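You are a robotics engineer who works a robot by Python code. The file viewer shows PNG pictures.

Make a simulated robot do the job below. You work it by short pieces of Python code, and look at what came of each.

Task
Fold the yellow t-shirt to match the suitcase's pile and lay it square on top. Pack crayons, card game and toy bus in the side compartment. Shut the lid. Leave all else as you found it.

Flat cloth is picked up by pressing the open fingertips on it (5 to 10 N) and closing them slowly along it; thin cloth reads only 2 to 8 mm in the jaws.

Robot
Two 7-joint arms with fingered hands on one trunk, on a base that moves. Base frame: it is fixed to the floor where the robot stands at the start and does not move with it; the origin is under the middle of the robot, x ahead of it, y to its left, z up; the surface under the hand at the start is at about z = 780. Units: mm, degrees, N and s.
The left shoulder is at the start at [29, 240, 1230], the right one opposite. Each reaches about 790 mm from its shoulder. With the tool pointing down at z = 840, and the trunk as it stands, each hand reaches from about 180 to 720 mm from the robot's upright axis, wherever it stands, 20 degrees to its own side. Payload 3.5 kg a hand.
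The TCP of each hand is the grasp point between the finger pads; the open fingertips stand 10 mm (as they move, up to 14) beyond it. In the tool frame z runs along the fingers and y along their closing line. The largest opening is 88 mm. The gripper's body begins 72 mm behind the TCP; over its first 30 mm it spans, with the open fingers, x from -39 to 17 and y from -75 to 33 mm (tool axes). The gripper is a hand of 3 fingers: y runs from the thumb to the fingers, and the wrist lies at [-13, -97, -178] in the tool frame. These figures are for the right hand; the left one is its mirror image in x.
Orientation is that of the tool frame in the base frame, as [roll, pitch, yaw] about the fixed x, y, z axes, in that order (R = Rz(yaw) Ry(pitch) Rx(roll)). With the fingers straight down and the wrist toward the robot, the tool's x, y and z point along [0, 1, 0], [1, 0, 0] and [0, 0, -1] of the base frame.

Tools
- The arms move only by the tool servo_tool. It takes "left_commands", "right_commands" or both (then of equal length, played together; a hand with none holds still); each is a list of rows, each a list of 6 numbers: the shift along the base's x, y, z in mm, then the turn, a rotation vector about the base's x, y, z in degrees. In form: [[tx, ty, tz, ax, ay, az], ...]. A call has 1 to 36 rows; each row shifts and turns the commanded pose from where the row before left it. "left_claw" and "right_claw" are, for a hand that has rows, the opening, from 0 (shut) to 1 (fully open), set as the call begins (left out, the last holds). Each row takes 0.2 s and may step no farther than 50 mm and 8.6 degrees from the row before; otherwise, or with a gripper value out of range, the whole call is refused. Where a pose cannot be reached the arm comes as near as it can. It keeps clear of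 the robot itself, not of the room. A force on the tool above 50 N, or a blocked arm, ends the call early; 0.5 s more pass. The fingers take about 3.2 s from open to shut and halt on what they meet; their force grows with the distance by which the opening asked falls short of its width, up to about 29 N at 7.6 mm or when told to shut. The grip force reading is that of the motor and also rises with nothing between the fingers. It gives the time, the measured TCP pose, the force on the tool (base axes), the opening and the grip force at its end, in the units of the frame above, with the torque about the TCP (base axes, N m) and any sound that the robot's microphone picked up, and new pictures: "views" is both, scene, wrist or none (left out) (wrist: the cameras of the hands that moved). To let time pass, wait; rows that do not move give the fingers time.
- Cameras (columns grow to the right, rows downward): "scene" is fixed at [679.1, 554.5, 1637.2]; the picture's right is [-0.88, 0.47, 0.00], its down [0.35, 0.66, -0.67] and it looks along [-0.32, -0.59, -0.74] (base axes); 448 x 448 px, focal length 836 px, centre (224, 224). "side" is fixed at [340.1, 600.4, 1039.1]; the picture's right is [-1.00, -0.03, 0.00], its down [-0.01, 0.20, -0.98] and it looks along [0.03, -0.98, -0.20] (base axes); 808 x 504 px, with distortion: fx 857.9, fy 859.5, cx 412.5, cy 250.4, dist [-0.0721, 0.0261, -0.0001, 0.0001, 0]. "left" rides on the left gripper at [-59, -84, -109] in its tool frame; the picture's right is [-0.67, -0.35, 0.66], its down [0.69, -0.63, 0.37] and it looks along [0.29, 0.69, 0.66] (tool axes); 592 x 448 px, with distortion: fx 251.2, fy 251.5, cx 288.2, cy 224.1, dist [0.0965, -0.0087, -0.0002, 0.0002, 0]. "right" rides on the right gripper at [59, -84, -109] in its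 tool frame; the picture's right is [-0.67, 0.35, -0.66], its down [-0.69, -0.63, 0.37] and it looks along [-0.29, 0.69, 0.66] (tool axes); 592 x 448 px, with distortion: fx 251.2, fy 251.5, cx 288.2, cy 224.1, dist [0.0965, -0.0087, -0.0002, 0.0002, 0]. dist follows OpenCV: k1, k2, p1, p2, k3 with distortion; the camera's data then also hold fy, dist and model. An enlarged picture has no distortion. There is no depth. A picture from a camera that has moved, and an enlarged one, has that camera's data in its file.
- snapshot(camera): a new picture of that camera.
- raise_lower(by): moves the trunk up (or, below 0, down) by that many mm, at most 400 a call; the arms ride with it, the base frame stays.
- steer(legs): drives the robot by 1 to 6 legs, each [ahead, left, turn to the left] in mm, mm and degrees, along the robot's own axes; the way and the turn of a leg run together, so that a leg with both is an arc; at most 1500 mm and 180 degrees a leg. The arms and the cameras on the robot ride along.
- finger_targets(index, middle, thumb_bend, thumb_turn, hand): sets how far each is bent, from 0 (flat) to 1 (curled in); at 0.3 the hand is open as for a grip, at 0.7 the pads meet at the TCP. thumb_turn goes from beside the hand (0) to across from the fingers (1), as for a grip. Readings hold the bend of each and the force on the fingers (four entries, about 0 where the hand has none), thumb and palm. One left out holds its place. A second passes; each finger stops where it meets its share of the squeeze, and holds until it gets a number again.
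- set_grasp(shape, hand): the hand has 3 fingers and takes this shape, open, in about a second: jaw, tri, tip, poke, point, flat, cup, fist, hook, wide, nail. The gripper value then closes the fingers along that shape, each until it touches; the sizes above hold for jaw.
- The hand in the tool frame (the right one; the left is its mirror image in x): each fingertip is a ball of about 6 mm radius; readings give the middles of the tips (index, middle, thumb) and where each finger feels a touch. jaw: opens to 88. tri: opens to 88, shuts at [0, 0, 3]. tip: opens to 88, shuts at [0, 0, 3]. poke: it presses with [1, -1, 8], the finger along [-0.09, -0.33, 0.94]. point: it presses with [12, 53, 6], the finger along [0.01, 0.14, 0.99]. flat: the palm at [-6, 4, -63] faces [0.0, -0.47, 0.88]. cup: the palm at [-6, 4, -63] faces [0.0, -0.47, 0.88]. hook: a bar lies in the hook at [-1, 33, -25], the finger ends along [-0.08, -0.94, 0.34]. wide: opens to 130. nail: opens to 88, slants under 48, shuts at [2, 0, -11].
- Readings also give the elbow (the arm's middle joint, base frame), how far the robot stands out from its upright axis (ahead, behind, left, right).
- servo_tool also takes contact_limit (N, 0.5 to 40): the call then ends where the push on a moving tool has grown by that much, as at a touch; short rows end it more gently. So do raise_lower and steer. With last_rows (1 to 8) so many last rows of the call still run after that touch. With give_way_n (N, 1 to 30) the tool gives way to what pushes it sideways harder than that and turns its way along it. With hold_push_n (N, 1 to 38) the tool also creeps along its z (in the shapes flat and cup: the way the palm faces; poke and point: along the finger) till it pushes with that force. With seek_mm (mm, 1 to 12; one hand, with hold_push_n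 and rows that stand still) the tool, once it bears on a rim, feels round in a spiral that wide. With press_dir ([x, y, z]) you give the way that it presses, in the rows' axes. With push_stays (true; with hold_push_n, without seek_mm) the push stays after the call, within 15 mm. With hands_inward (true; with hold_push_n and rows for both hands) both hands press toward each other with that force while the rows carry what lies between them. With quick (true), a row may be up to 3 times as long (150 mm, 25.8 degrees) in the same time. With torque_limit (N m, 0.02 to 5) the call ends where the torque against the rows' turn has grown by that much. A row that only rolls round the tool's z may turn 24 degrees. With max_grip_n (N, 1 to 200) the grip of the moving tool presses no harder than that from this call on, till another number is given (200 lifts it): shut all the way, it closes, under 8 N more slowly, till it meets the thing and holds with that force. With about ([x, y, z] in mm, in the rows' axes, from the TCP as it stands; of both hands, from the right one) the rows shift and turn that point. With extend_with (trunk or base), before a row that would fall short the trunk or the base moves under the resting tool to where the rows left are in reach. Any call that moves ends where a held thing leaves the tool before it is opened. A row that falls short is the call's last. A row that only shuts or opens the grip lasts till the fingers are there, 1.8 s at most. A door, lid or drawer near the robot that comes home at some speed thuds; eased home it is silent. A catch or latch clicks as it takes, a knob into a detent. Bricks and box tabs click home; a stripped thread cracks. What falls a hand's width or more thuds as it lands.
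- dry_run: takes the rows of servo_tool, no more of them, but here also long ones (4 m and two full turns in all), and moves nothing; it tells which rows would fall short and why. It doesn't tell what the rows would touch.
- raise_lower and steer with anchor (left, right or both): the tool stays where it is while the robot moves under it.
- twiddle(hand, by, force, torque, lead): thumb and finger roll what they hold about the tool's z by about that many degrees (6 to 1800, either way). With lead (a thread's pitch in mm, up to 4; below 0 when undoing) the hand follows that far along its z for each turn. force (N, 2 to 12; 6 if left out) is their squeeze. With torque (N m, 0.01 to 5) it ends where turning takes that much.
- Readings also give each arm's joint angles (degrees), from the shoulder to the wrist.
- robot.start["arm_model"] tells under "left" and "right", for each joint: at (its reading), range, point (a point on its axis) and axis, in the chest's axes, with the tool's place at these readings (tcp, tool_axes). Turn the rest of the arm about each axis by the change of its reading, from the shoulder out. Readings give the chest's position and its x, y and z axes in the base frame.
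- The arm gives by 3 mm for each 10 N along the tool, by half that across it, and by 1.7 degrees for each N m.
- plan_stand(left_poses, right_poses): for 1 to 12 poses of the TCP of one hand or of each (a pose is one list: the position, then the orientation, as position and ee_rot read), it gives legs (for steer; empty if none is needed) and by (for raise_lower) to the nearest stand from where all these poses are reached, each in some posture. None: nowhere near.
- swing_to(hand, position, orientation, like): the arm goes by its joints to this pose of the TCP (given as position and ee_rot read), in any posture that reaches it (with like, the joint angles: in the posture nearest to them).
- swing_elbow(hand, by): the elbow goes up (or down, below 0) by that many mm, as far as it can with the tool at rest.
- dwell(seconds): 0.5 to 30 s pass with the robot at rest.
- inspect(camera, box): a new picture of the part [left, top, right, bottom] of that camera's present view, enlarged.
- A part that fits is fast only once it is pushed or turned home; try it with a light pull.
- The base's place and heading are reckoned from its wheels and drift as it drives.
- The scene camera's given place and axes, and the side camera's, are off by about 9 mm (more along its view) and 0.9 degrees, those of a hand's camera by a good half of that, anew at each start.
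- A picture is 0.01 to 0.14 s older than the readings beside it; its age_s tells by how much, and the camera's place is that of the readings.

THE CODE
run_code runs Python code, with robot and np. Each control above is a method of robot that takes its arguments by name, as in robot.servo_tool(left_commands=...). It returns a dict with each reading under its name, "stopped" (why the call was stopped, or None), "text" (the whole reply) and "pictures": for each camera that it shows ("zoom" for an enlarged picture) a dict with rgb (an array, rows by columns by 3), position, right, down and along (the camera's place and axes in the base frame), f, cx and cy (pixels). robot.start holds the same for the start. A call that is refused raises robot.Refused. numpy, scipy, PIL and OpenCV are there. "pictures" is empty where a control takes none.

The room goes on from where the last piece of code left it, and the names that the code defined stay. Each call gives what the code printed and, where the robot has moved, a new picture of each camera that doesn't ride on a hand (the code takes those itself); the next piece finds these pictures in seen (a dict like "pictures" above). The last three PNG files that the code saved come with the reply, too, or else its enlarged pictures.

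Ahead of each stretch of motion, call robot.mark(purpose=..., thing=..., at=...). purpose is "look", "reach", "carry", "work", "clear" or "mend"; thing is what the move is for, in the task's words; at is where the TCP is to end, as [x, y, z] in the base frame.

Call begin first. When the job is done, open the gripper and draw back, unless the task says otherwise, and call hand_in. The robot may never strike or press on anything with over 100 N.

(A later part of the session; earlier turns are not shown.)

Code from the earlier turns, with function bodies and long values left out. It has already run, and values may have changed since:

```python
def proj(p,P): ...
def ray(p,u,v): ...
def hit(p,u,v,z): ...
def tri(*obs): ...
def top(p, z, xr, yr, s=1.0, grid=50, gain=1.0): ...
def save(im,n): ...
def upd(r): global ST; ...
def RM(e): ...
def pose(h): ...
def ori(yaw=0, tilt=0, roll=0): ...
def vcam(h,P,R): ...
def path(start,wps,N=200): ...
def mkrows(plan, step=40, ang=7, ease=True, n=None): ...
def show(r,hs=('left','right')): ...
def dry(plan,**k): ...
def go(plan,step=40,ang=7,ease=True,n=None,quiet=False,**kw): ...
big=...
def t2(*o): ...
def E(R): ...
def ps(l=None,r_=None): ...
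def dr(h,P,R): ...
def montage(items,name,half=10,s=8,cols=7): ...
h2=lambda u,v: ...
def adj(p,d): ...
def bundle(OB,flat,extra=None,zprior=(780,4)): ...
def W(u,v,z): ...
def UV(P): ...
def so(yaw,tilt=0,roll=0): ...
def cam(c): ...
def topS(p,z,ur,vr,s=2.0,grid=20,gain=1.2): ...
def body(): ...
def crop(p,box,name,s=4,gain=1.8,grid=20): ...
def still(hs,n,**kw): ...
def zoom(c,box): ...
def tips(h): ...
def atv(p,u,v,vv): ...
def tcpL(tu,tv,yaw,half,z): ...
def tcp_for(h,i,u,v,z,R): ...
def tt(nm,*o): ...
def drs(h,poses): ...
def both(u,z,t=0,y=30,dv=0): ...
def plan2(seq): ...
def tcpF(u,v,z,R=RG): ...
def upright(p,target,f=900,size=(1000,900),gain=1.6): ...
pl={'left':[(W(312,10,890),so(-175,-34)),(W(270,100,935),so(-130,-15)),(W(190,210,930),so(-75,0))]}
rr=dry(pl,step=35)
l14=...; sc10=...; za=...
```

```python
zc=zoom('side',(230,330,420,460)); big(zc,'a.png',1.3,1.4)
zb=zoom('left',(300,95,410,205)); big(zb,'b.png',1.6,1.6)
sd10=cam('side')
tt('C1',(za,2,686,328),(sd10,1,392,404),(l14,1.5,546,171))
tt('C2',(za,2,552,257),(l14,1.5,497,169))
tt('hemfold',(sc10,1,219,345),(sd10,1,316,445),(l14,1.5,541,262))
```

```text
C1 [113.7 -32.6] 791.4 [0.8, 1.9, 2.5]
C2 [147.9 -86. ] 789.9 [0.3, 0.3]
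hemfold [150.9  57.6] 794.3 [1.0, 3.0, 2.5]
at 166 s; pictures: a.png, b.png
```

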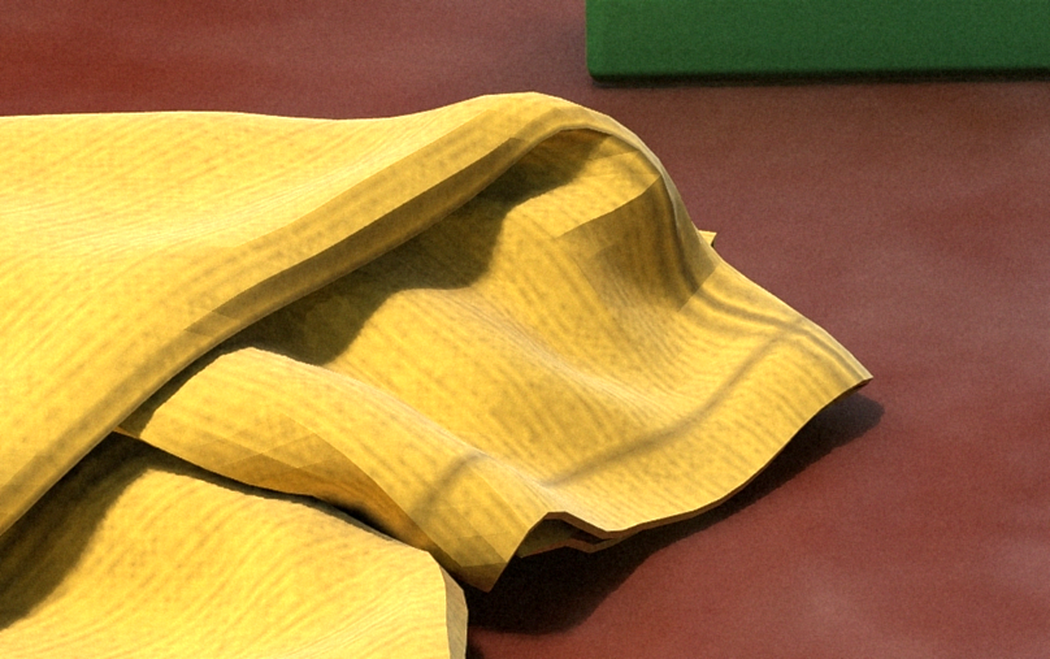

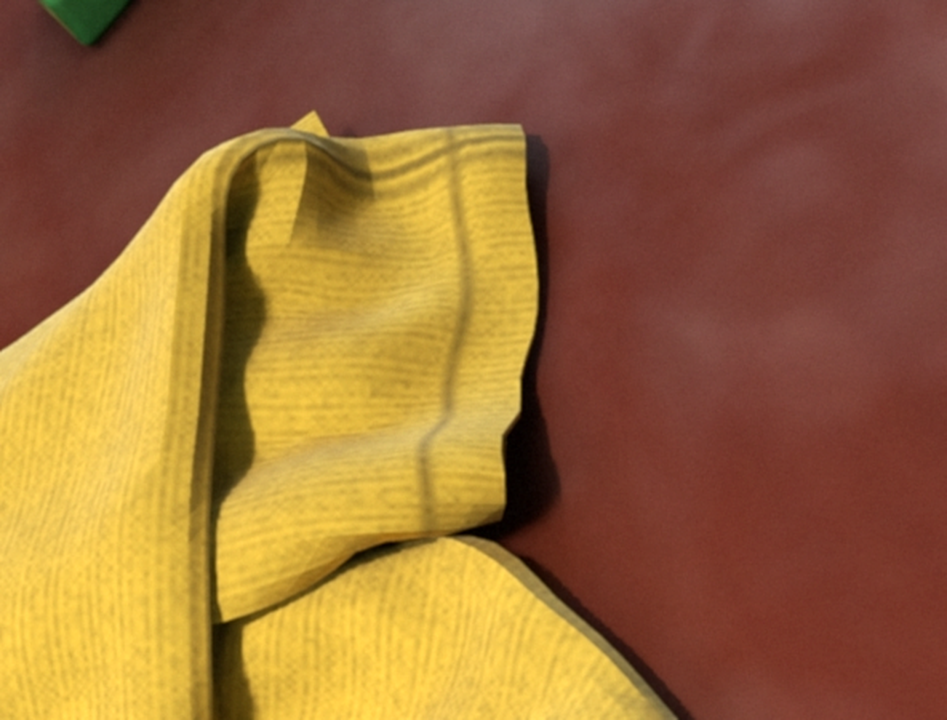

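```python
for yw in (65,45,25):
    cu_=W(130,-21,0) if yw>55 else W(131,-24,0)
    pl={'left':[(W(160,100,900),so(-20)),(W(135,0,850),so(yw-8)),(cu_+[0,0,815],so(yw)),(cu_+[0,0,794],so(yw))]}
    rr=dry(pl,step=35)
    if 'every row' in rr['text']: break
print(yw)
if 'every row' in rr['text']:
    robot.mark(purpose='mend',thing="yellow t-shirt, left hem corner",at=(cu_+[0,0,792]).round().tolist())
    r=go({'left':pl['left'][:3]},step=35,left_claw=0.34); body(); print(tips('left'))
    big(cam('left'),'a.png',1.5)
```

```text
left hand would fall short: row 20, 21, 22, 23 (row 20: the arm would meet the robot's body; short by 10.0 mm and 6.0 degrees; the last pose is in reach with the trunk moved by -50.0 mm; with extend_with the robot looks for a place from which the rows are in reach)
left fingertips at the last pose, as now bent (base frame): [[406.0, -8.0, 791.0], [395.0, 0.0, 791.0], [377.0, -45.0, 791.0]]
every row is in reach
left fingertips at the last pose, as now bent (base frame): [[412.0, -17.0, 791.0], [404.0, -6.0, 791.0], [372.0, -43.0, 791.0]]
45
t 171.3 stopped: None
  left [390.5, -28.6, 814.8] [179.6, -0.3, 128.7] F [1.4, -0.3, 1.5] gap 30.0 grip 0.0
   ["left joints allow a turn about the tool's z of: [360.0, 0.0]"]
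chest [10.4, -2.1, 1159.9] [[0.992, 0.0, -0.128], [0.0, 1.0, 0.002], [0.128, -0.002, 0.992]] elb [178.0, 158.0, 892.0] [100.0, -524.9, 1067.0] travel [-236.0, 218.0] out [460.0, 230.0, 310.0, 600.0] base [4.1, -0.2, -0.2]
 q [31.3, -8.8, -48.4, 96.4, 45.0, -163.4, 155.7] [10.7, 73.7, -11.9, 134.7, 71.7, -76.4, 59.3]
[[149.3, -12.5, 811.9], [139.6, -3.6, 811.3], [114.8, -39.3, 812.8]]
at 171 s; pictures: scene, side, a.png
```

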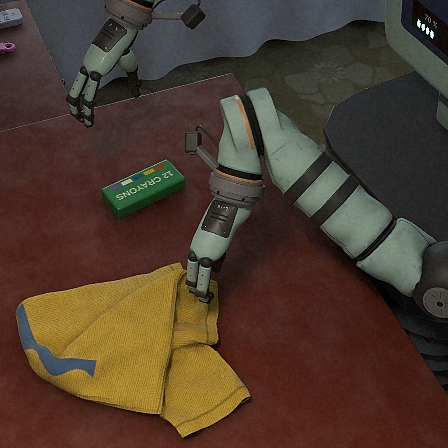

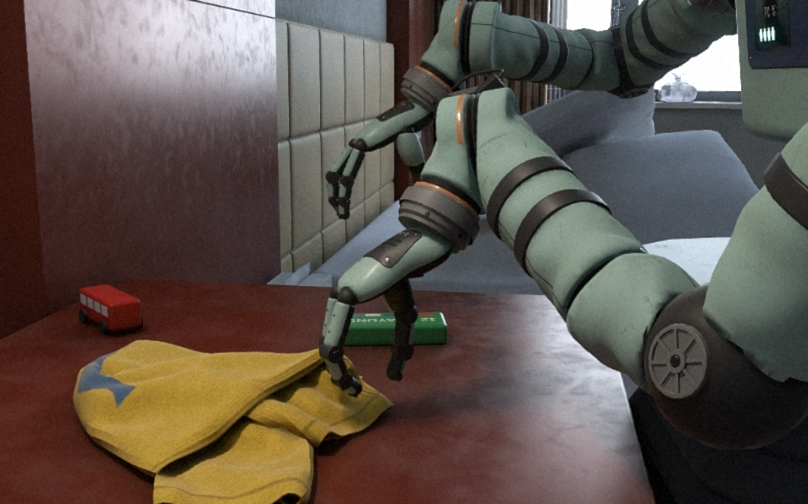

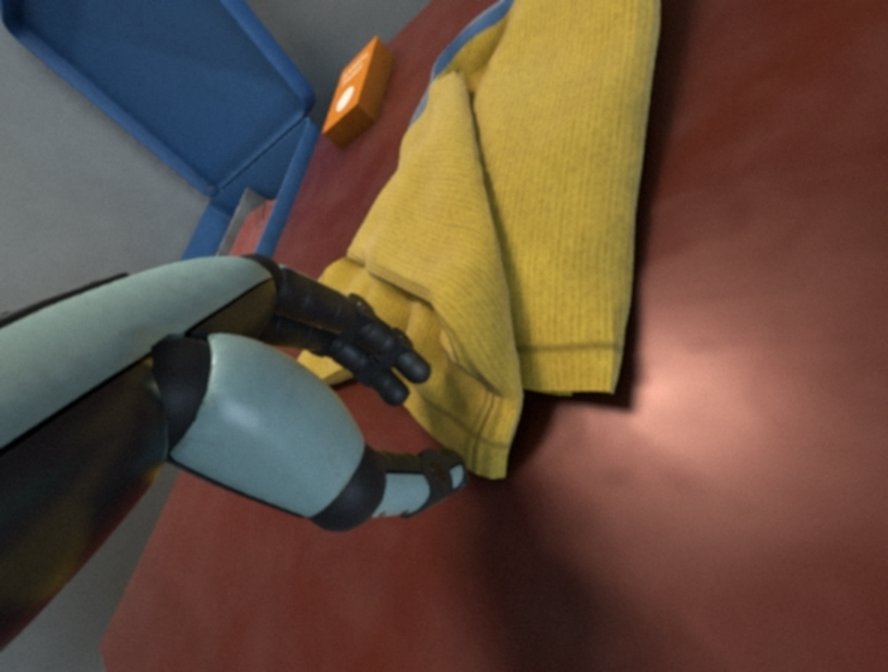

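```python
pl={'left':[(W(130,-23,793),so(42))]}
rr=dry(pl,step=12)
if 'every row' in rr['text']:
    r=go(pl,step=12)
    r=still(['left'],6,hold_push_n=6)
    r=still(['left'],8,hold_push_n=6,left_claw=0); body(); print(tips('left'))
    big(cam('left'),'a.png',1.5)
```

```text
every row is in reach
left fingertips at the last pose, as now bent (base frame): [[410.0, -19.0, 790.0], [402.0, -7.0, 789.0], [372.0, -39.0, 791.0]]
t 172.3 stopped: None
  left [389.2, -27.0, 793.5] [-179.9, 0.3, 125.5] F [0.2, -1.0, 2.8] gap 30.0 grip 0.1
   ["left joints allow a turn about the tool's z of: [120.0, 0.0]"]
t 174.0 stopped: None
  left [389.7, -27.5, 792.6] [-179.9, 0.3, 125.5] F [-0.2, -0.6, 4.5] gap 31.9 grip 0.0
   ["left joints allow a turn about the tool's z of: [120.0, -10.0]"]
t 177.8 stopped: None
  left [389.5, -27.3, 791.5] [-179.8, 0.3, 125.5] F [1.8, -0.7, 6.0] gap 0.0 grip 29.3
   ["left joints allow a turn about the tool's z of: [120.0, -10.0]"]
chest [10.0, -1.8, 1160.1] [[0.992, 0.0, -0.128], [0.0, 1.0, 0.002], [0.128, -0.002, 0.992]] elb [204.0, 189.0, 897.0] [100.0, -524.9, 1067.0] travel [-236.0, 218.0] out [460.0, 230.0, 300.0, 600.0] base [4.1, -0.2, -0.2]
 q [35.9, -1.5, -55.2, 96.2, 51.7, -156.9, 159.1] [10.6, 73.7, -11.9, 134.6, 71.7, -76.3, 59.2]
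[[136.5, -25.2, 787.9], [124.2, -15.6, 788.3], [125.3, -27.9, 788.2]]
at 178 s; pictures: scene, side, a.png
```

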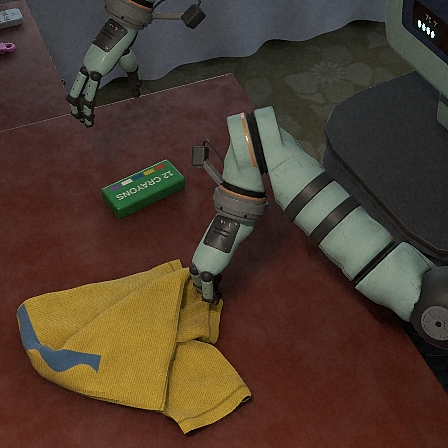

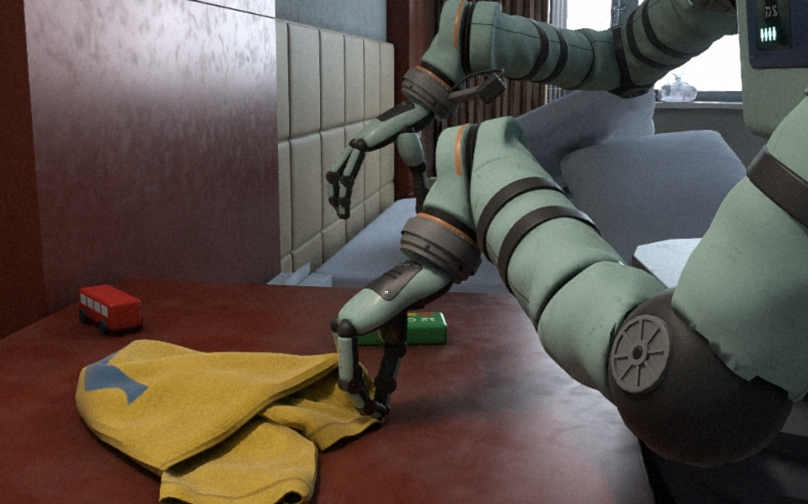

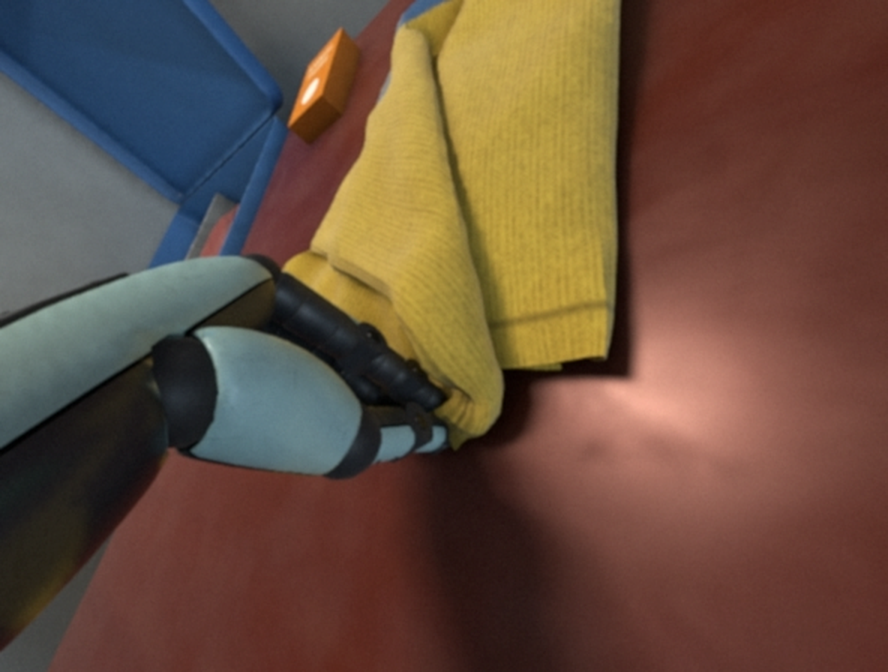

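```python
pl={'left':[(W(122,-12,835),so(30)),(W(130,55,880),so(-5)),(W(160,135,880),so(-45))],
    'right':[(W(165,-240,900),so(35)),(W(160,-170,890),so(50)),(W(155,-110,865),so(62))]}
rr=dry(pl,step=28)
if 'every row' in rr['text']:
    robot.mark(purpose='mend',thing="yellow t-shirt, open the hem half out",at=W(160,135,880).round().tolist())
    r=go(pl,step=28,right_claw=0.36); body()
    l15=cam('left'); r15=cam('right'); big(l15,'a.png',1.5); big(r15,'b.png',1.5)
```

```text
every row is in reach
left fingertips at the last pose, as now bent (base frame): [[435.0, 121.0, 875.0], [445.0, 132.0, 876.0], [433.0, 133.0, 876.0]]
right fingertips at the last pose, as now bent (base frame): [[424.0, -80.0, 861.0], [436.0, -88.0, 862.0], [381.0, -151.0, 863.0]]
t 181.5 stopped: None
  left [437.5, 128.3, 878.8] [-179.9, -0.1, 38.4] F [1.3, -1.2, 1.4] gap 0.0 grip 28.9
  right [405.0, -115.7, 865.4] [179.8, 0.3, 145.5] F [0.0, 0.0, -0.4] gap 32.1 grip 0.1
   ["left joints allow a turn about the tool's z of: [270.0, -70.0]", "right joints allow a turn about the tool's z of: [100.0, -270.0]"]
chest [11.3, 0.2, 1160.0] [[0.992, 0.0, -0.129], [0.0, 1.0, -0.0], [0.129, 0.0, 0.992]] elb [224.0, 445.0, 1008.0] [207.0, -441.0, 988.0] travel [-236.0, 218.0] out [470.0, 230.0, 520.0, 520.0] base [4.1, -0.2, -0.2]
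 q [39.5, 52.2, -38.2, 121.0, 78.8, -78.4, 31.9] [34.6, 50.0, -37.6, 125.6, 76.2, -80.1, 30.4]
at 182 s; pictures: scene, side, a.png, b.png
```

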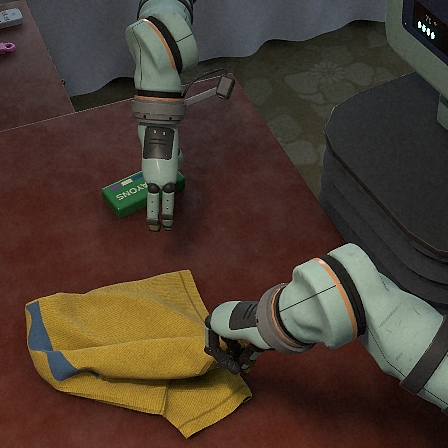

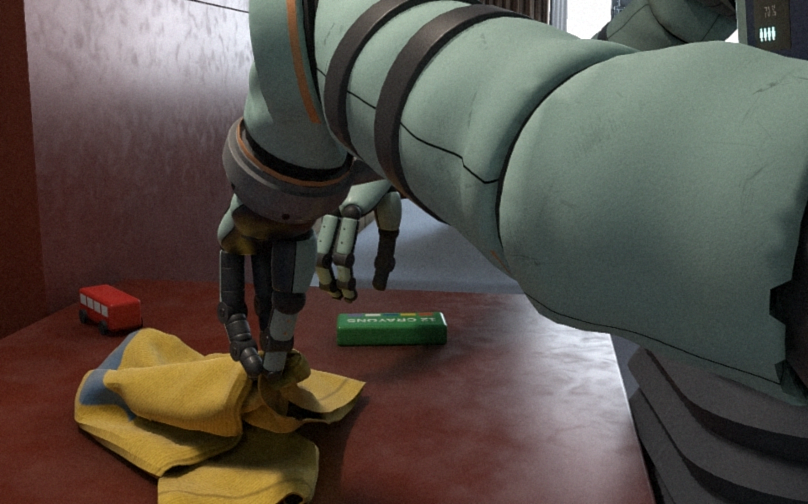

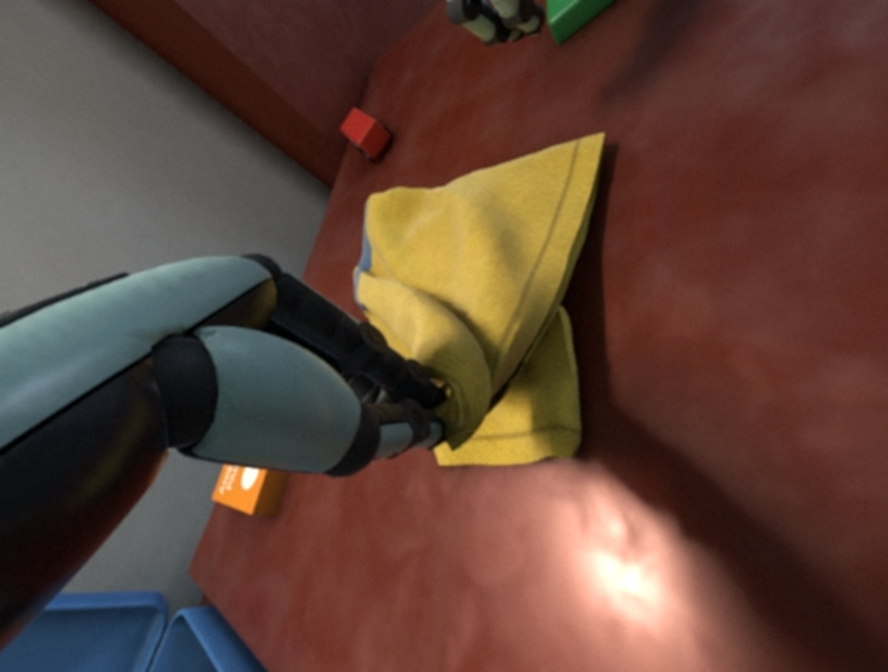

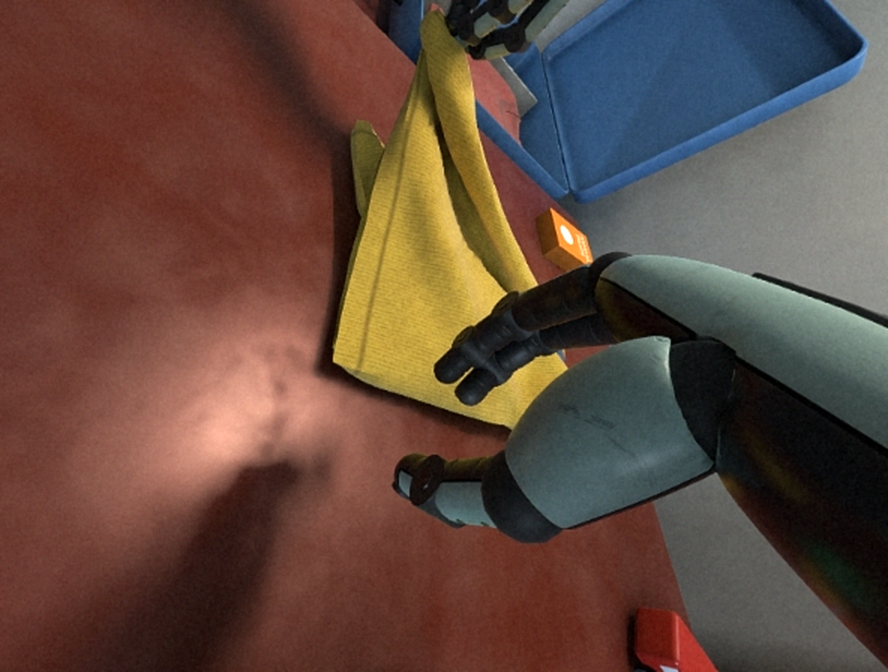

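```python
sc11=cam('scene'); sd11=cam('side')
tt('C2',(sc11,1,190,270),(sd11,1,366,382),(l15,1.5,605,133),(r15,1.5,333,360))
zb=zoom('right',(190,130,350,290)); big(zb,'b.png',1.6,1.6)
zc=zoom('side',(230,330,420,460)); big(zc,'a.png',1.3,1.4)
save(topS(sc11,795,(60,420),(-160,220),2.2,50),'c.png')
```

```text
C2 [143.7 -65.4] 797.0 [2.0, 0.7, 3.4, 5.6]
at 182 s; pictures: b.png, a.png, c.png
```

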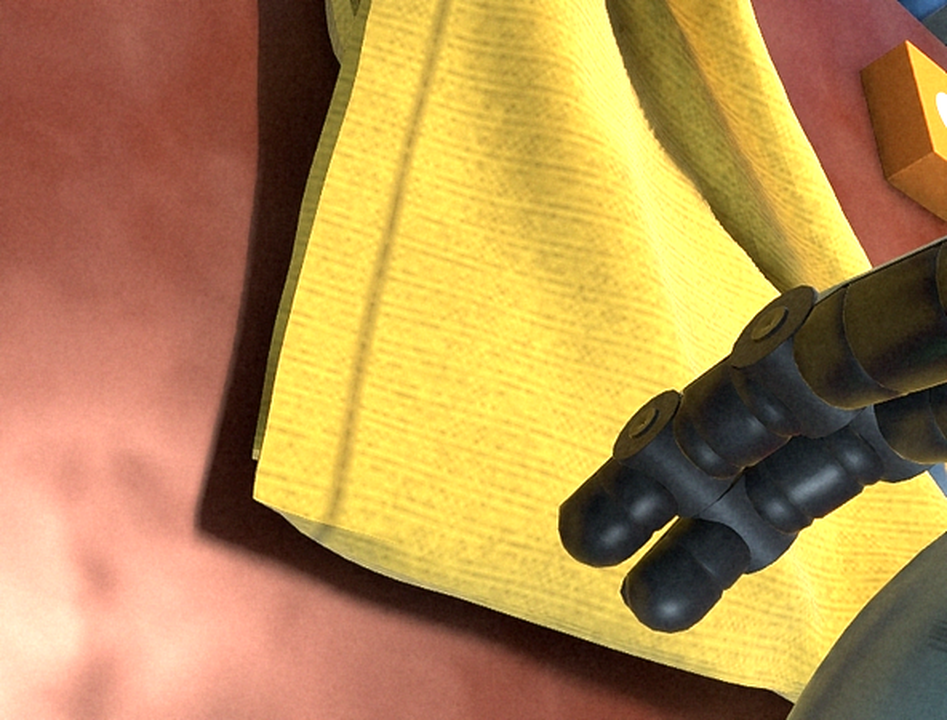

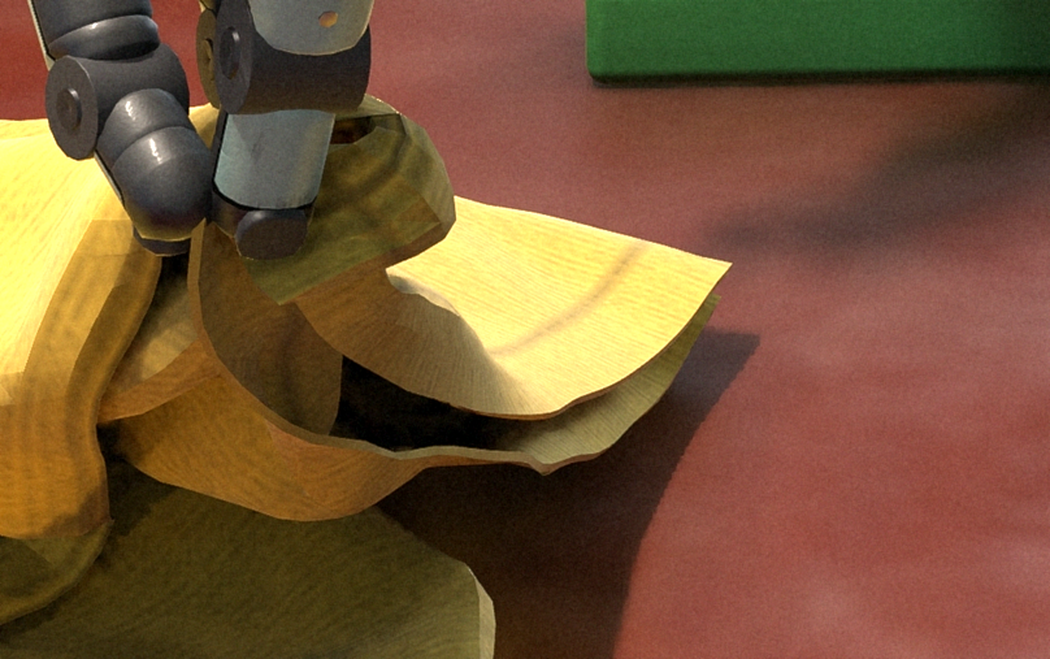

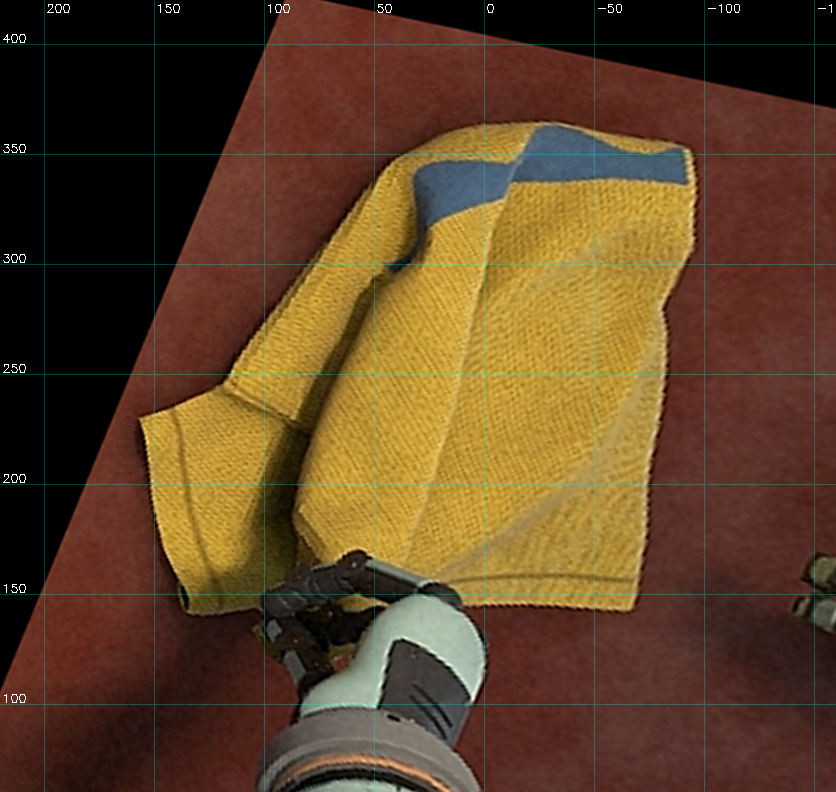

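```python
pl={'right':[(W(154,-58,835),so(72)),(W(154,-48,810),so(78)),(W(154,-48,795),so(78))]}
rr=dry(pl,step=22)
if 'every row' in rr['text']:
    robot.mark(purpose='mend',thing="yellow t-shirt, right hem corner",at=W(154,-48,793).round().tolist())
    r=go(pl,step=22)
    r=still(['right'],7,hold_push_n=7)
    r=still(['right'],8,hold_push_n=7,right_claw=0); body(); print(tips('right'))
    pl={'right':[(W(156,-50,830),so(78)),(W(168,-58,880),so(74))],'left':[(W(161,138,884),so(-47)),(W(168,145,900),so(-55))]}
    r=go(pl,step=22)
    big(cam('left'),'a.png',1.5); big(cam('right'),'b.png',1.5)
```

```text
every row is in reach
right fingertips at the last pose, as now bent (base frame): [[413.0, -33.0, 792.0], [426.0, -37.0, 792.0], [404.0, -77.0, 793.0]]
t 183.8 stopped: None
  right [411.2, -55.0, 794.6] [179.9, -0.3, 161.3] F [-0.3, 1.6, 2.5] gap 32.4 grip 0.1
   ["right joints allow a turn about the tool's z of: [100.0, -240.0]"]
t 185.4 stopped: None
  right [410.7, -55.1, 793.4] [179.6, -0.3, 161.3] F [-0.1, 1.2, 8.1] gap 30.5 grip 0.1
   ["right joints allow a turn about the tool's z of: [100.0, -240.0]"]
t 189.0 stopped: None
  right [411.2, -54.7, 793.2] [179.8, -0.3, 161.3] F [-1.8, 2.7, 7.5] gap 0.0 grip 29.2
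   ["right joints allow a turn about the tool's z of: [100.0, -240.0]"]
chest [10.7, 0.4, 1160.1] [[0.992, 0.0, -0.128], [0.0, 1.0, -0.0], [0.128, 0.0, 0.992]] elb [225.0, 444.0, 1008.0] [227.0, -387.0, 954.0] travel [-236.0, 218.0] out [470.0, 230.0, 520.0, 460.0] base [4.1, -0.2, -0.2]
 q [39.6, 52.1, -38.3, 120.9, 78.7, -78.5, 32.1] [37.4, 38.0, -46.6, 108.8, 76.2, -72.1, 6.6]
[[149.3, -46.0, 791.2], [164.0, -45.2, 789.6], [154.6, -56.7, 790.5]]
t 190.5 stopped: None
  right [424.0, -66.8, 877.7] [-179.7, 0.1, 157.5] F [-0.8, 1.0, -0.6] gap 0.0 grip 28.8
  left [446.7, 135.3, 899.8] [179.7, 0.0, 28.5] F [0.2, -2.7, 1.4] gap 0.0 grip 28.8
   ["left joints allow a turn about the tool's z of: [250.0, -90.0]", "right joints allow a turn about the tool's z of: [80.0, -260.0]"]
at 191 s; pictures: scene, side, a.png, b.png
```

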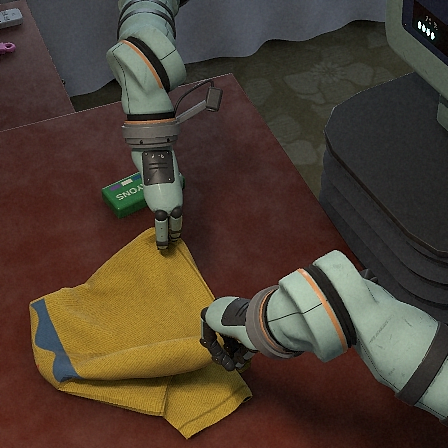

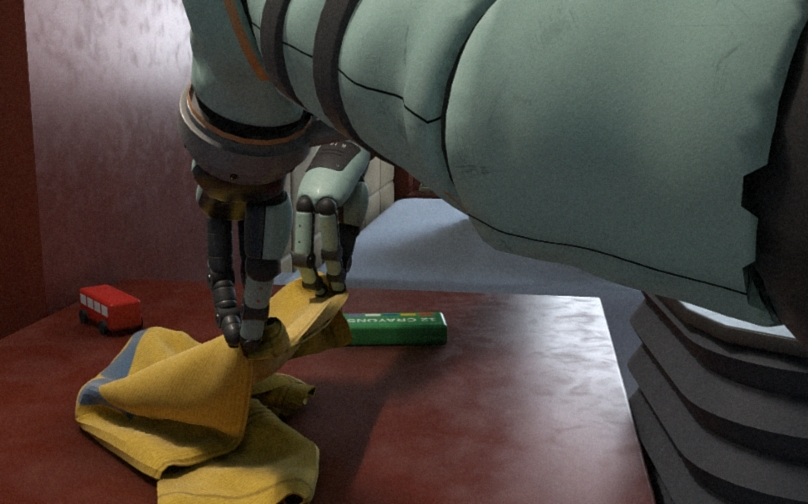

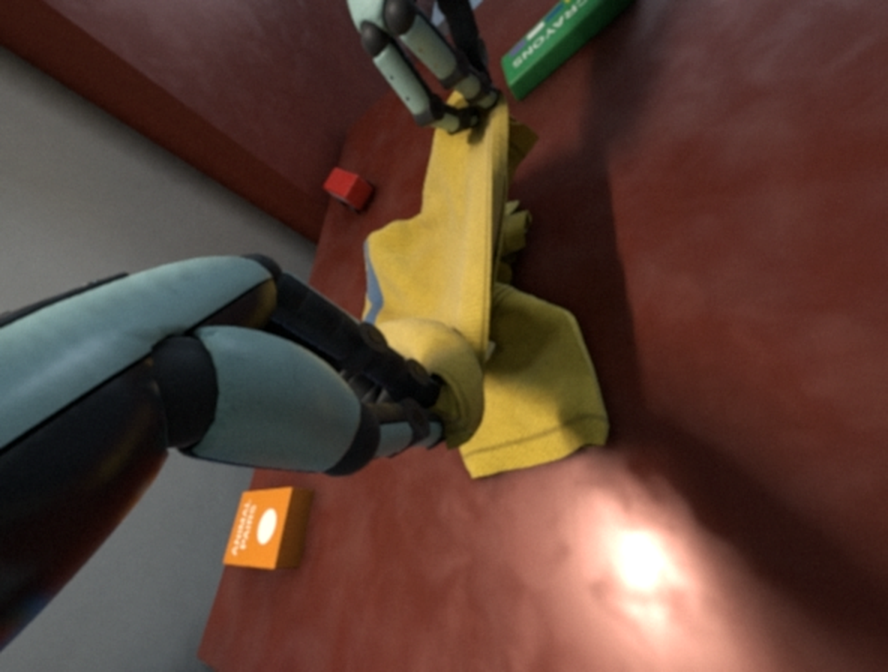

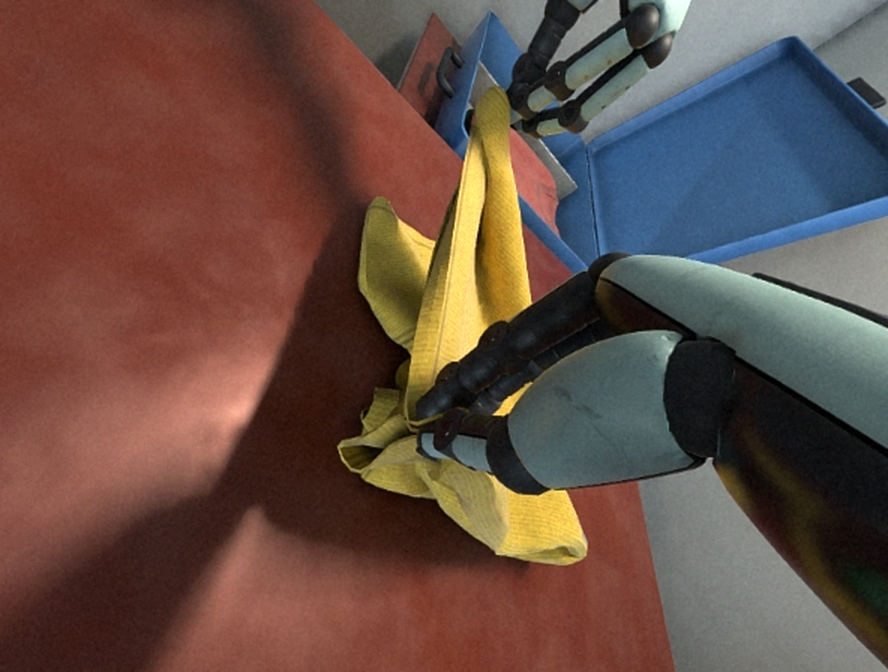

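```python
def hem2(u,z,v0,t=0,yl=-62,yr=68,w=210): return (W(u,v0+145,z),so(yl,t)),(W(u,v0+145-w,z),so(yr,t))
def planh(seq):
    b=[hem2(*s) for s in seq]; return {'left':[x[0] for x in b],'right':[x[1] for x in b]}
for seq in [[(185,1000,10),(150,1120,20),(70,1210,25),(20,1245,30)],[(185,1000,10),(150,1120,20,10),(70,1210,25,20),(20,1245,30,30)],[(185,1000,10),(150,1120,20,15),(80,1210,25,30),(40,1245,30,45)]]:
    pl=planh(seq); rr=dry(pl,step=35)
```

```text
every row is in reach
left fingertips at the last pose, as now bent (base frame): [[299.0, 176.0, 1241.0], [312.0, 184.0, 1242.0], [302.0, 186.0, 1242.0]]
right fingertips at the last pose, as now bent (base frame): [[274.0, -25.0, 1243.0], [289.0, -27.0, 1241.0], [277.0, -34.0, 1242.0]]
right hand would fall short: row 15 (row 15: joint 4 at its end (1 is at the shoulder); short by 8.0 mm and 1.0 degrees; another posture of the arm reaches the last pose; with extend_with the robot looks for a place from which the rows are in reach)
left fingertips at the last pose, as now bent (base frame): [[299.0, 175.0, 1244.0], [312.0, 183.0, 1243.0], [303.0, 184.0, 1241.0]]
right fingertips at the last pose, as now bent (base frame): [[275.0, -24.0, 1243.0], [289.0, -26.0, 1244.0], [278.0, -32.0, 1239.0]]
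right hand would fall short: row 14, 15, 16 (row 14: joint 4 at its end (1 is at the shoulder); short by 7.0 mm and 2.0 degrees; the last pose is in reach with the trunk moved by -50.0 mm; with extend_with the robot looks for a place from which the rows are in reach)
left fingertips at the last pose, as now bent (base frame): [[319.0, 172.0, 1245.0], [332.0, 180.0, 1244.0], [323.0, 180.0, 1240.0]]
right fingertips at the last pose, as now bent (base frame): [[295.0, -26.0, 1244.0], [309.0, -28.0, 1246.0], [299.0, -33.0, 1238.0]]
at 191 s; pictures: scene, side
```

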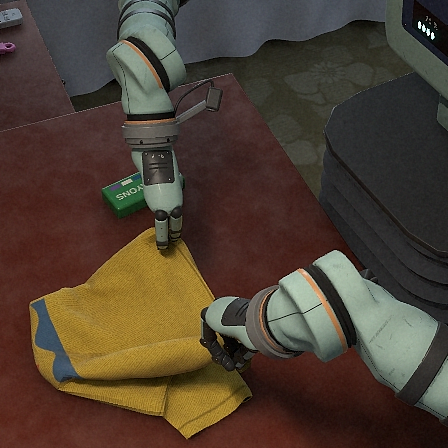

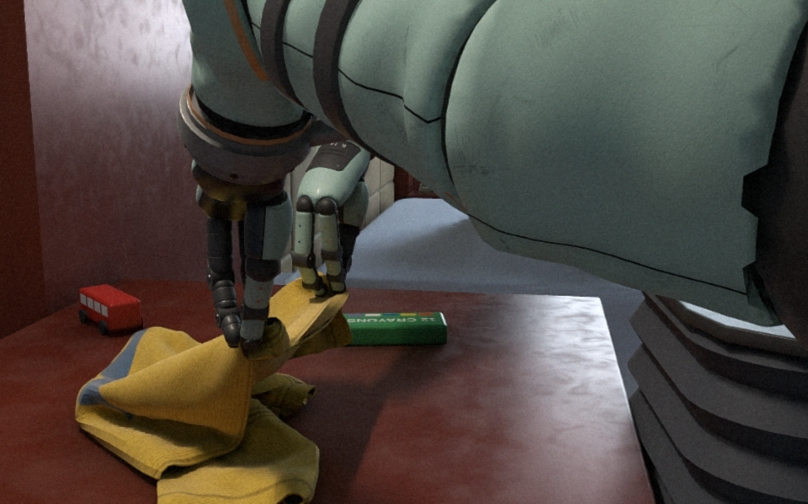

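```python
pl=planh([(205,990,5,0,-60,70,206),(195,1120,15),(140,1225,25),(40,1248,30)])
rr=dry(pl,step=32)
if 'every row' in rr['text']:
    robot.mark(purpose='mend',thing="yellow t-shirt, hang it out and lay it flat",at=W(430,170,830).round().tolist())
    r=go(pl,step=32); body()
    big(cam('left'),'a.png',1.5); big(cam('right'),'b.png',1.5)
```

```text
every row is in reach
left fingertips at the last pose, as now bent (base frame): [[319.0, 174.0, 1244.0], [331.0, 182.0, 1245.0], [322.0, 184.0, 1245.0]]
right fingertips at the last pose, as now bent (base frame): [[294.0, -27.0, 1246.0], [309.0, -29.0, 1244.0], [297.0, -36.0, 1245.0]]
t 195.2 stopped: None
  left [321.6, 179.9, 1248.4] [-180.0, 0.0, 21.7] F [1.9, -0.9, 1.7] gap 0.0 grip 29.0
  right [297.4, -28.8, 1248.2] [-179.7, -0.1, 151.9] F [-0.1, 1.4, 0.1] gap 0.0 grip 28.6
   ["left joints allow a turn about the tool's z of: [0.0, -120.0]", "right joints allow a turn about the tool's z of: [90.0, -50.0]"]
chest [10.7, 0.8, 1160.3] [[0.992, 0.0, -0.128], [0.0, 1.0, -0.001], [0.128, 0.001, 0.992]] elb [204.0, 490.0, 1263.0] [306.0, -375.0, 1303.0] travel [-236.0, 218.0] out [380.0, 230.0, 560.0, 450.0] base [4.1, -0.2, -0.2]
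 q [90.1, 85.9, -27.5, 120.3, 160.9, -102.0, 35.3] [110.1, 57.6, -39.6, 122.6, 141.4, -100.7, 70.5]
at 196 s; pictures: scene, side, a.png, b.png
```

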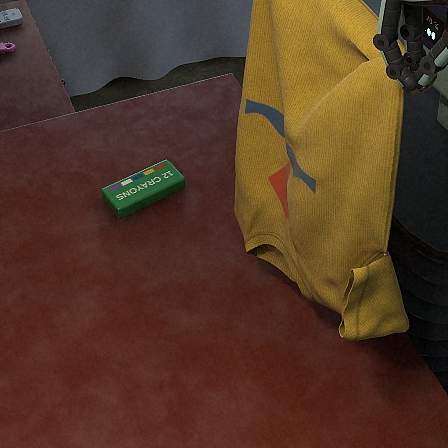

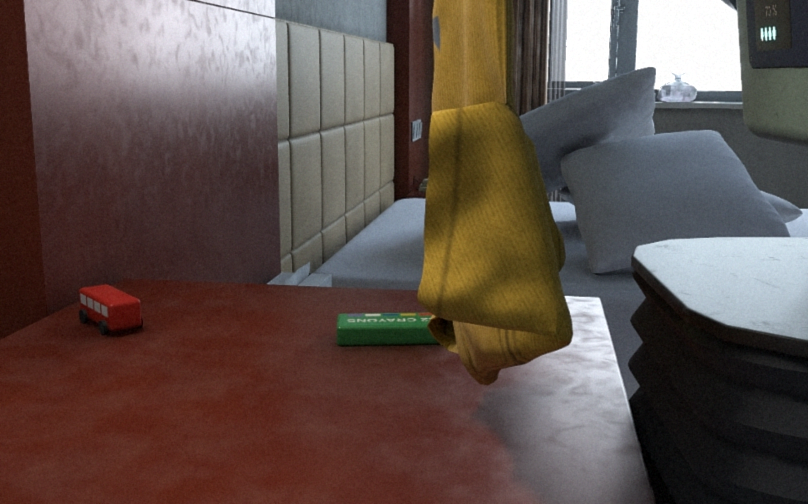

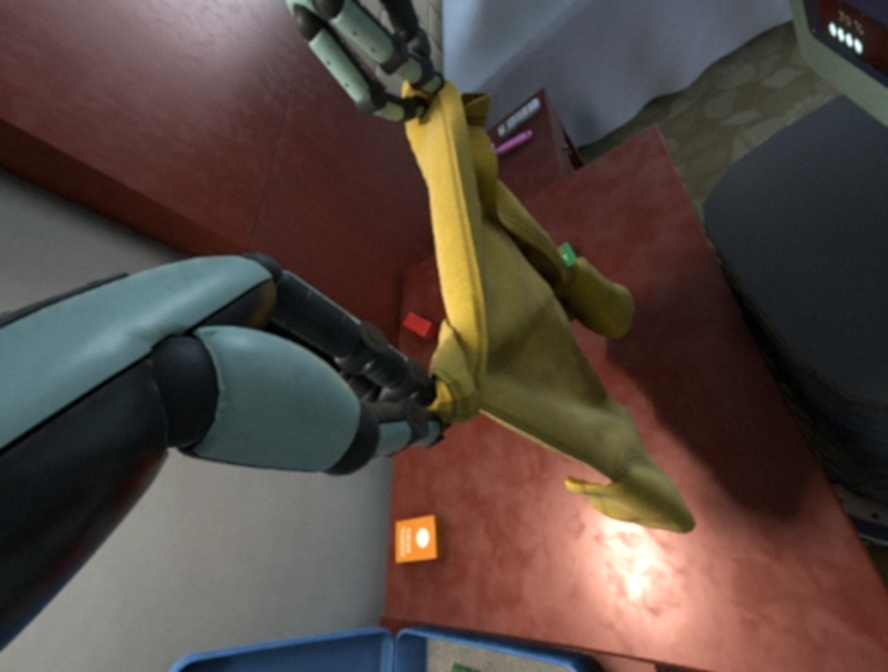

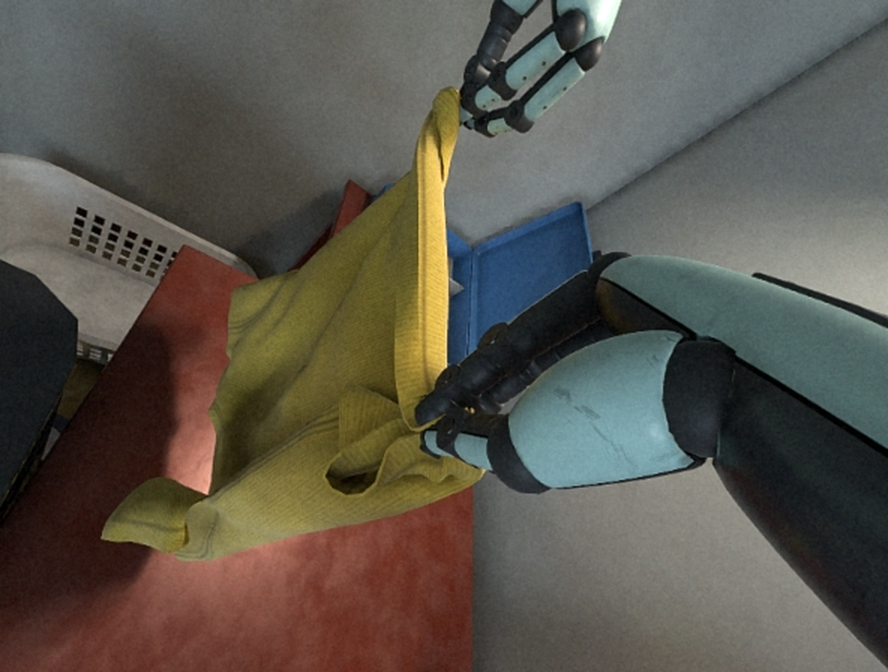

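```python
seq=[(22,1240,50),(25,1215,62),(70,1185,60),(140,1125,42),(220,1050,22)]
pl=planh(seq); rr=dry(pl,step=25)
if 'every row' not in rr['text']:
    seq=[(35,1238,45),(35,1212,55),(75,1183,55),(140,1125,40),(220,1050,20)]; pl=planh(seq); rr=dry(pl,step=25)
if 'every row' in rr['text']:
    r=go(pl,step=25); body()
    big(cam('left'),'a.png',1.5); big(cam('right'),'b.png',1.5)
```

```text
every row is in reach
left fingertips at the last pose, as now bent (base frame): [[498.0, 145.0, 1046.0], [511.0, 153.0, 1047.0], [501.0, 155.0, 1048.0]]
right fingertips at the last pose, as now bent (base frame): [[473.0, -57.0, 1048.0], [490.0, -57.0, 1046.0], [478.0, -64.0, 1048.0]]
t 201.9 stopped: None
  left [501.8, 150.7, 1050.2] [-179.9, 0.2, 21.2] F [-0.5, -1.3, 1.4] gap 0.0 grip 28.9
  right [477.6, -58.0, 1049.3] [179.9, 0.0, 151.5] F [-0.4, 0.0, 0.0] gap 0.0 grip 29.0
   ["left joints allow a turn about the tool's z of: [60.0, -160.0]", "right joints allow a turn about the tool's z of: [140.0, -80.0]"]
chest [12.9, 0.1, 1159.9] [[0.991, 0.0, -0.13], [0.0, 1.0, 0.0], [0.13, 0.0, 0.991]] elb [295.0, 421.0, 1091.0] [324.0, -392.0, 1124.0] travel [-236.0, 218.0] out [540.0, 230.0, 500.0, 460.0] base [4.1, -0.2, -0.2]
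 q [62.1, 52.4, -25.8, 102.3, 120.4, -102.5, 16.6] [73.2, 49.7, -42.3, 110.0, 107.2, -89.7, 35.7]
at 203 s; pictures: scene, side, a.png, b.png
```

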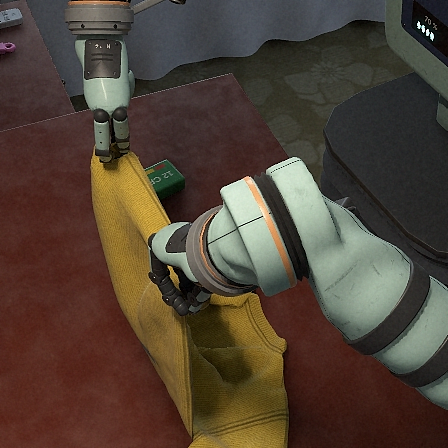

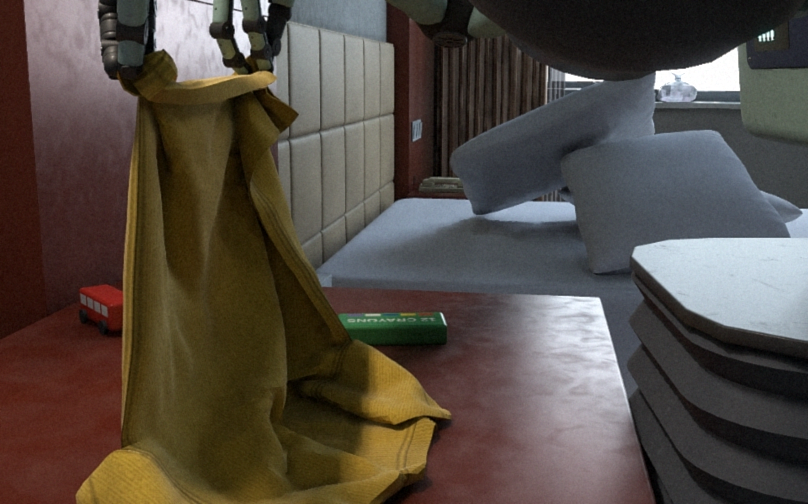

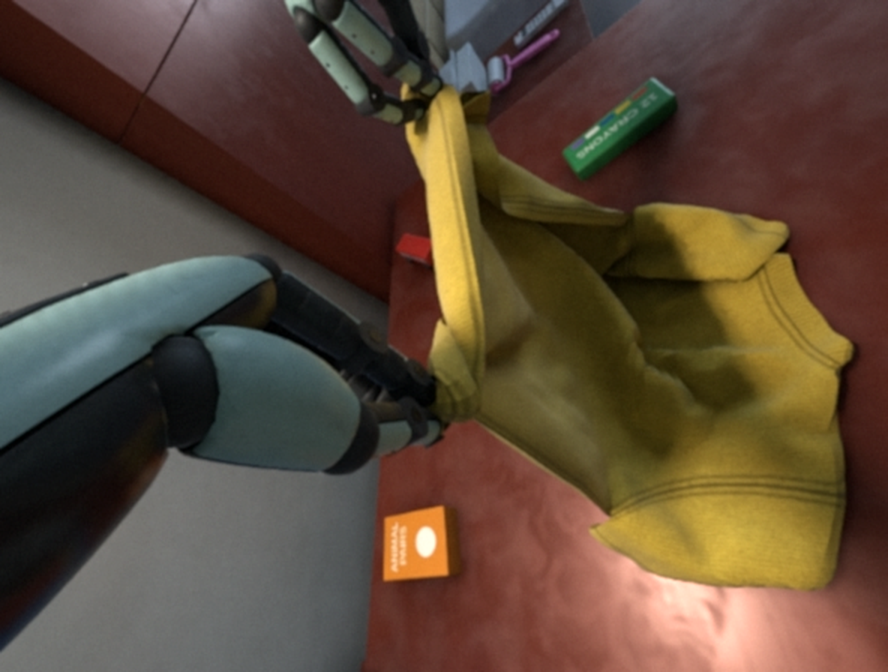

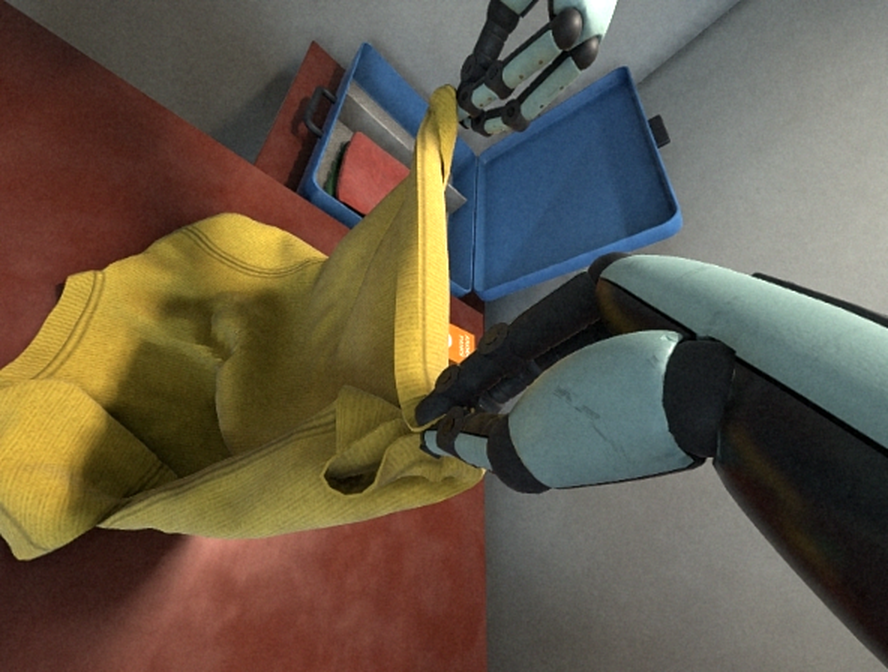

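```python
seq1=[(130,1150,30),(50,1225,40),(-22,1238,45)]
pl=planh(seq1); rr=dry(pl,step=32)
if 'every row' not in rr['text']:
    pl=planh([(130,1150,30),(50,1222,35,0,-70,72),(-15,1232,35,0,-78,78)]); rr=dry(pl,step=32)
print(drs('left',[hem2(*s)[0] for s in [(-15,1232,40,0,-78,78),(-5,1200,40,0,-75,75),(100,1105,30),(420,830,0,10,-45)]]))
print(drs('right',[hem2(*s)[1] for s in [(-15,1232,40,0,-78,78),(-5,1200,40,0,-75,75),(100,1105,30),(420,830,0,10,-45,50)]]))
```

```text
left hand would fall short: row 11, 12 (row 11: joint 5 at its end (1 is at the shoulder); short by 11.0 mm and 0.0 degrees; another posture of the arm reaches the last pose; with extend_with the robot looks for a place from which the rows are in reach)
right hand would fall short: row 11, 12 (row 11: the arm would meet the robot's body; short by 14.0 mm and 0.0 degrees; the last pose is in reach with the trunk moved by 50.0 mm; with extend_with the robot looks for a place from which the rows are in reach)
left fingertips at the last pose, as now bent (base frame): [[259.0, 196.0, 1234.0], [272.0, 204.0, 1235.0], [263.0, 205.0, 1236.0]]
right fingertips at the last pose, as now bent (base frame): [[234.0, -6.0, 1236.0], [251.0, -7.0, 1234.0], [239.0, -14.0, 1236.0]]
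left hand would fall short: row 10, 11, 12 (row 10: joint 5 at its end (1 is at the shoulder); short by 5.0 mm and 1.0 degrees; another posture of the arm reaches the last pose; with extend_with the robot looks for a place from which the rows are in reach)
left fingertips at the last pose, as now bent (base frame): [[263.0, 186.0, 1228.0], [278.0, 191.0, 1229.0], [269.0, 194.0, 1230.0]]
right fingertips at the last pose, as now bent (base frame): [[240.0, -18.0, 1231.0], [257.0, -15.0, 1229.0], [246.0, -24.0, 1231.0]]
left hand would fall short: row 1, 2 (row 1: joint 5 at its end (1 is at the shoulder); short by 45.0 mm and 3.0 degrees; another posture of the arm reaches the last pose; with extend_with the robot looks for a place from which th
right hand would fall short: row 1 (row 1: the arm would meet the robot's body; short by 6.0 mm and 0.0 degrees; another posture of the arm reaches the last pose; with extend_with the robot looks for a place from which the rows ar
at 203 s; pictures: scene, side
```

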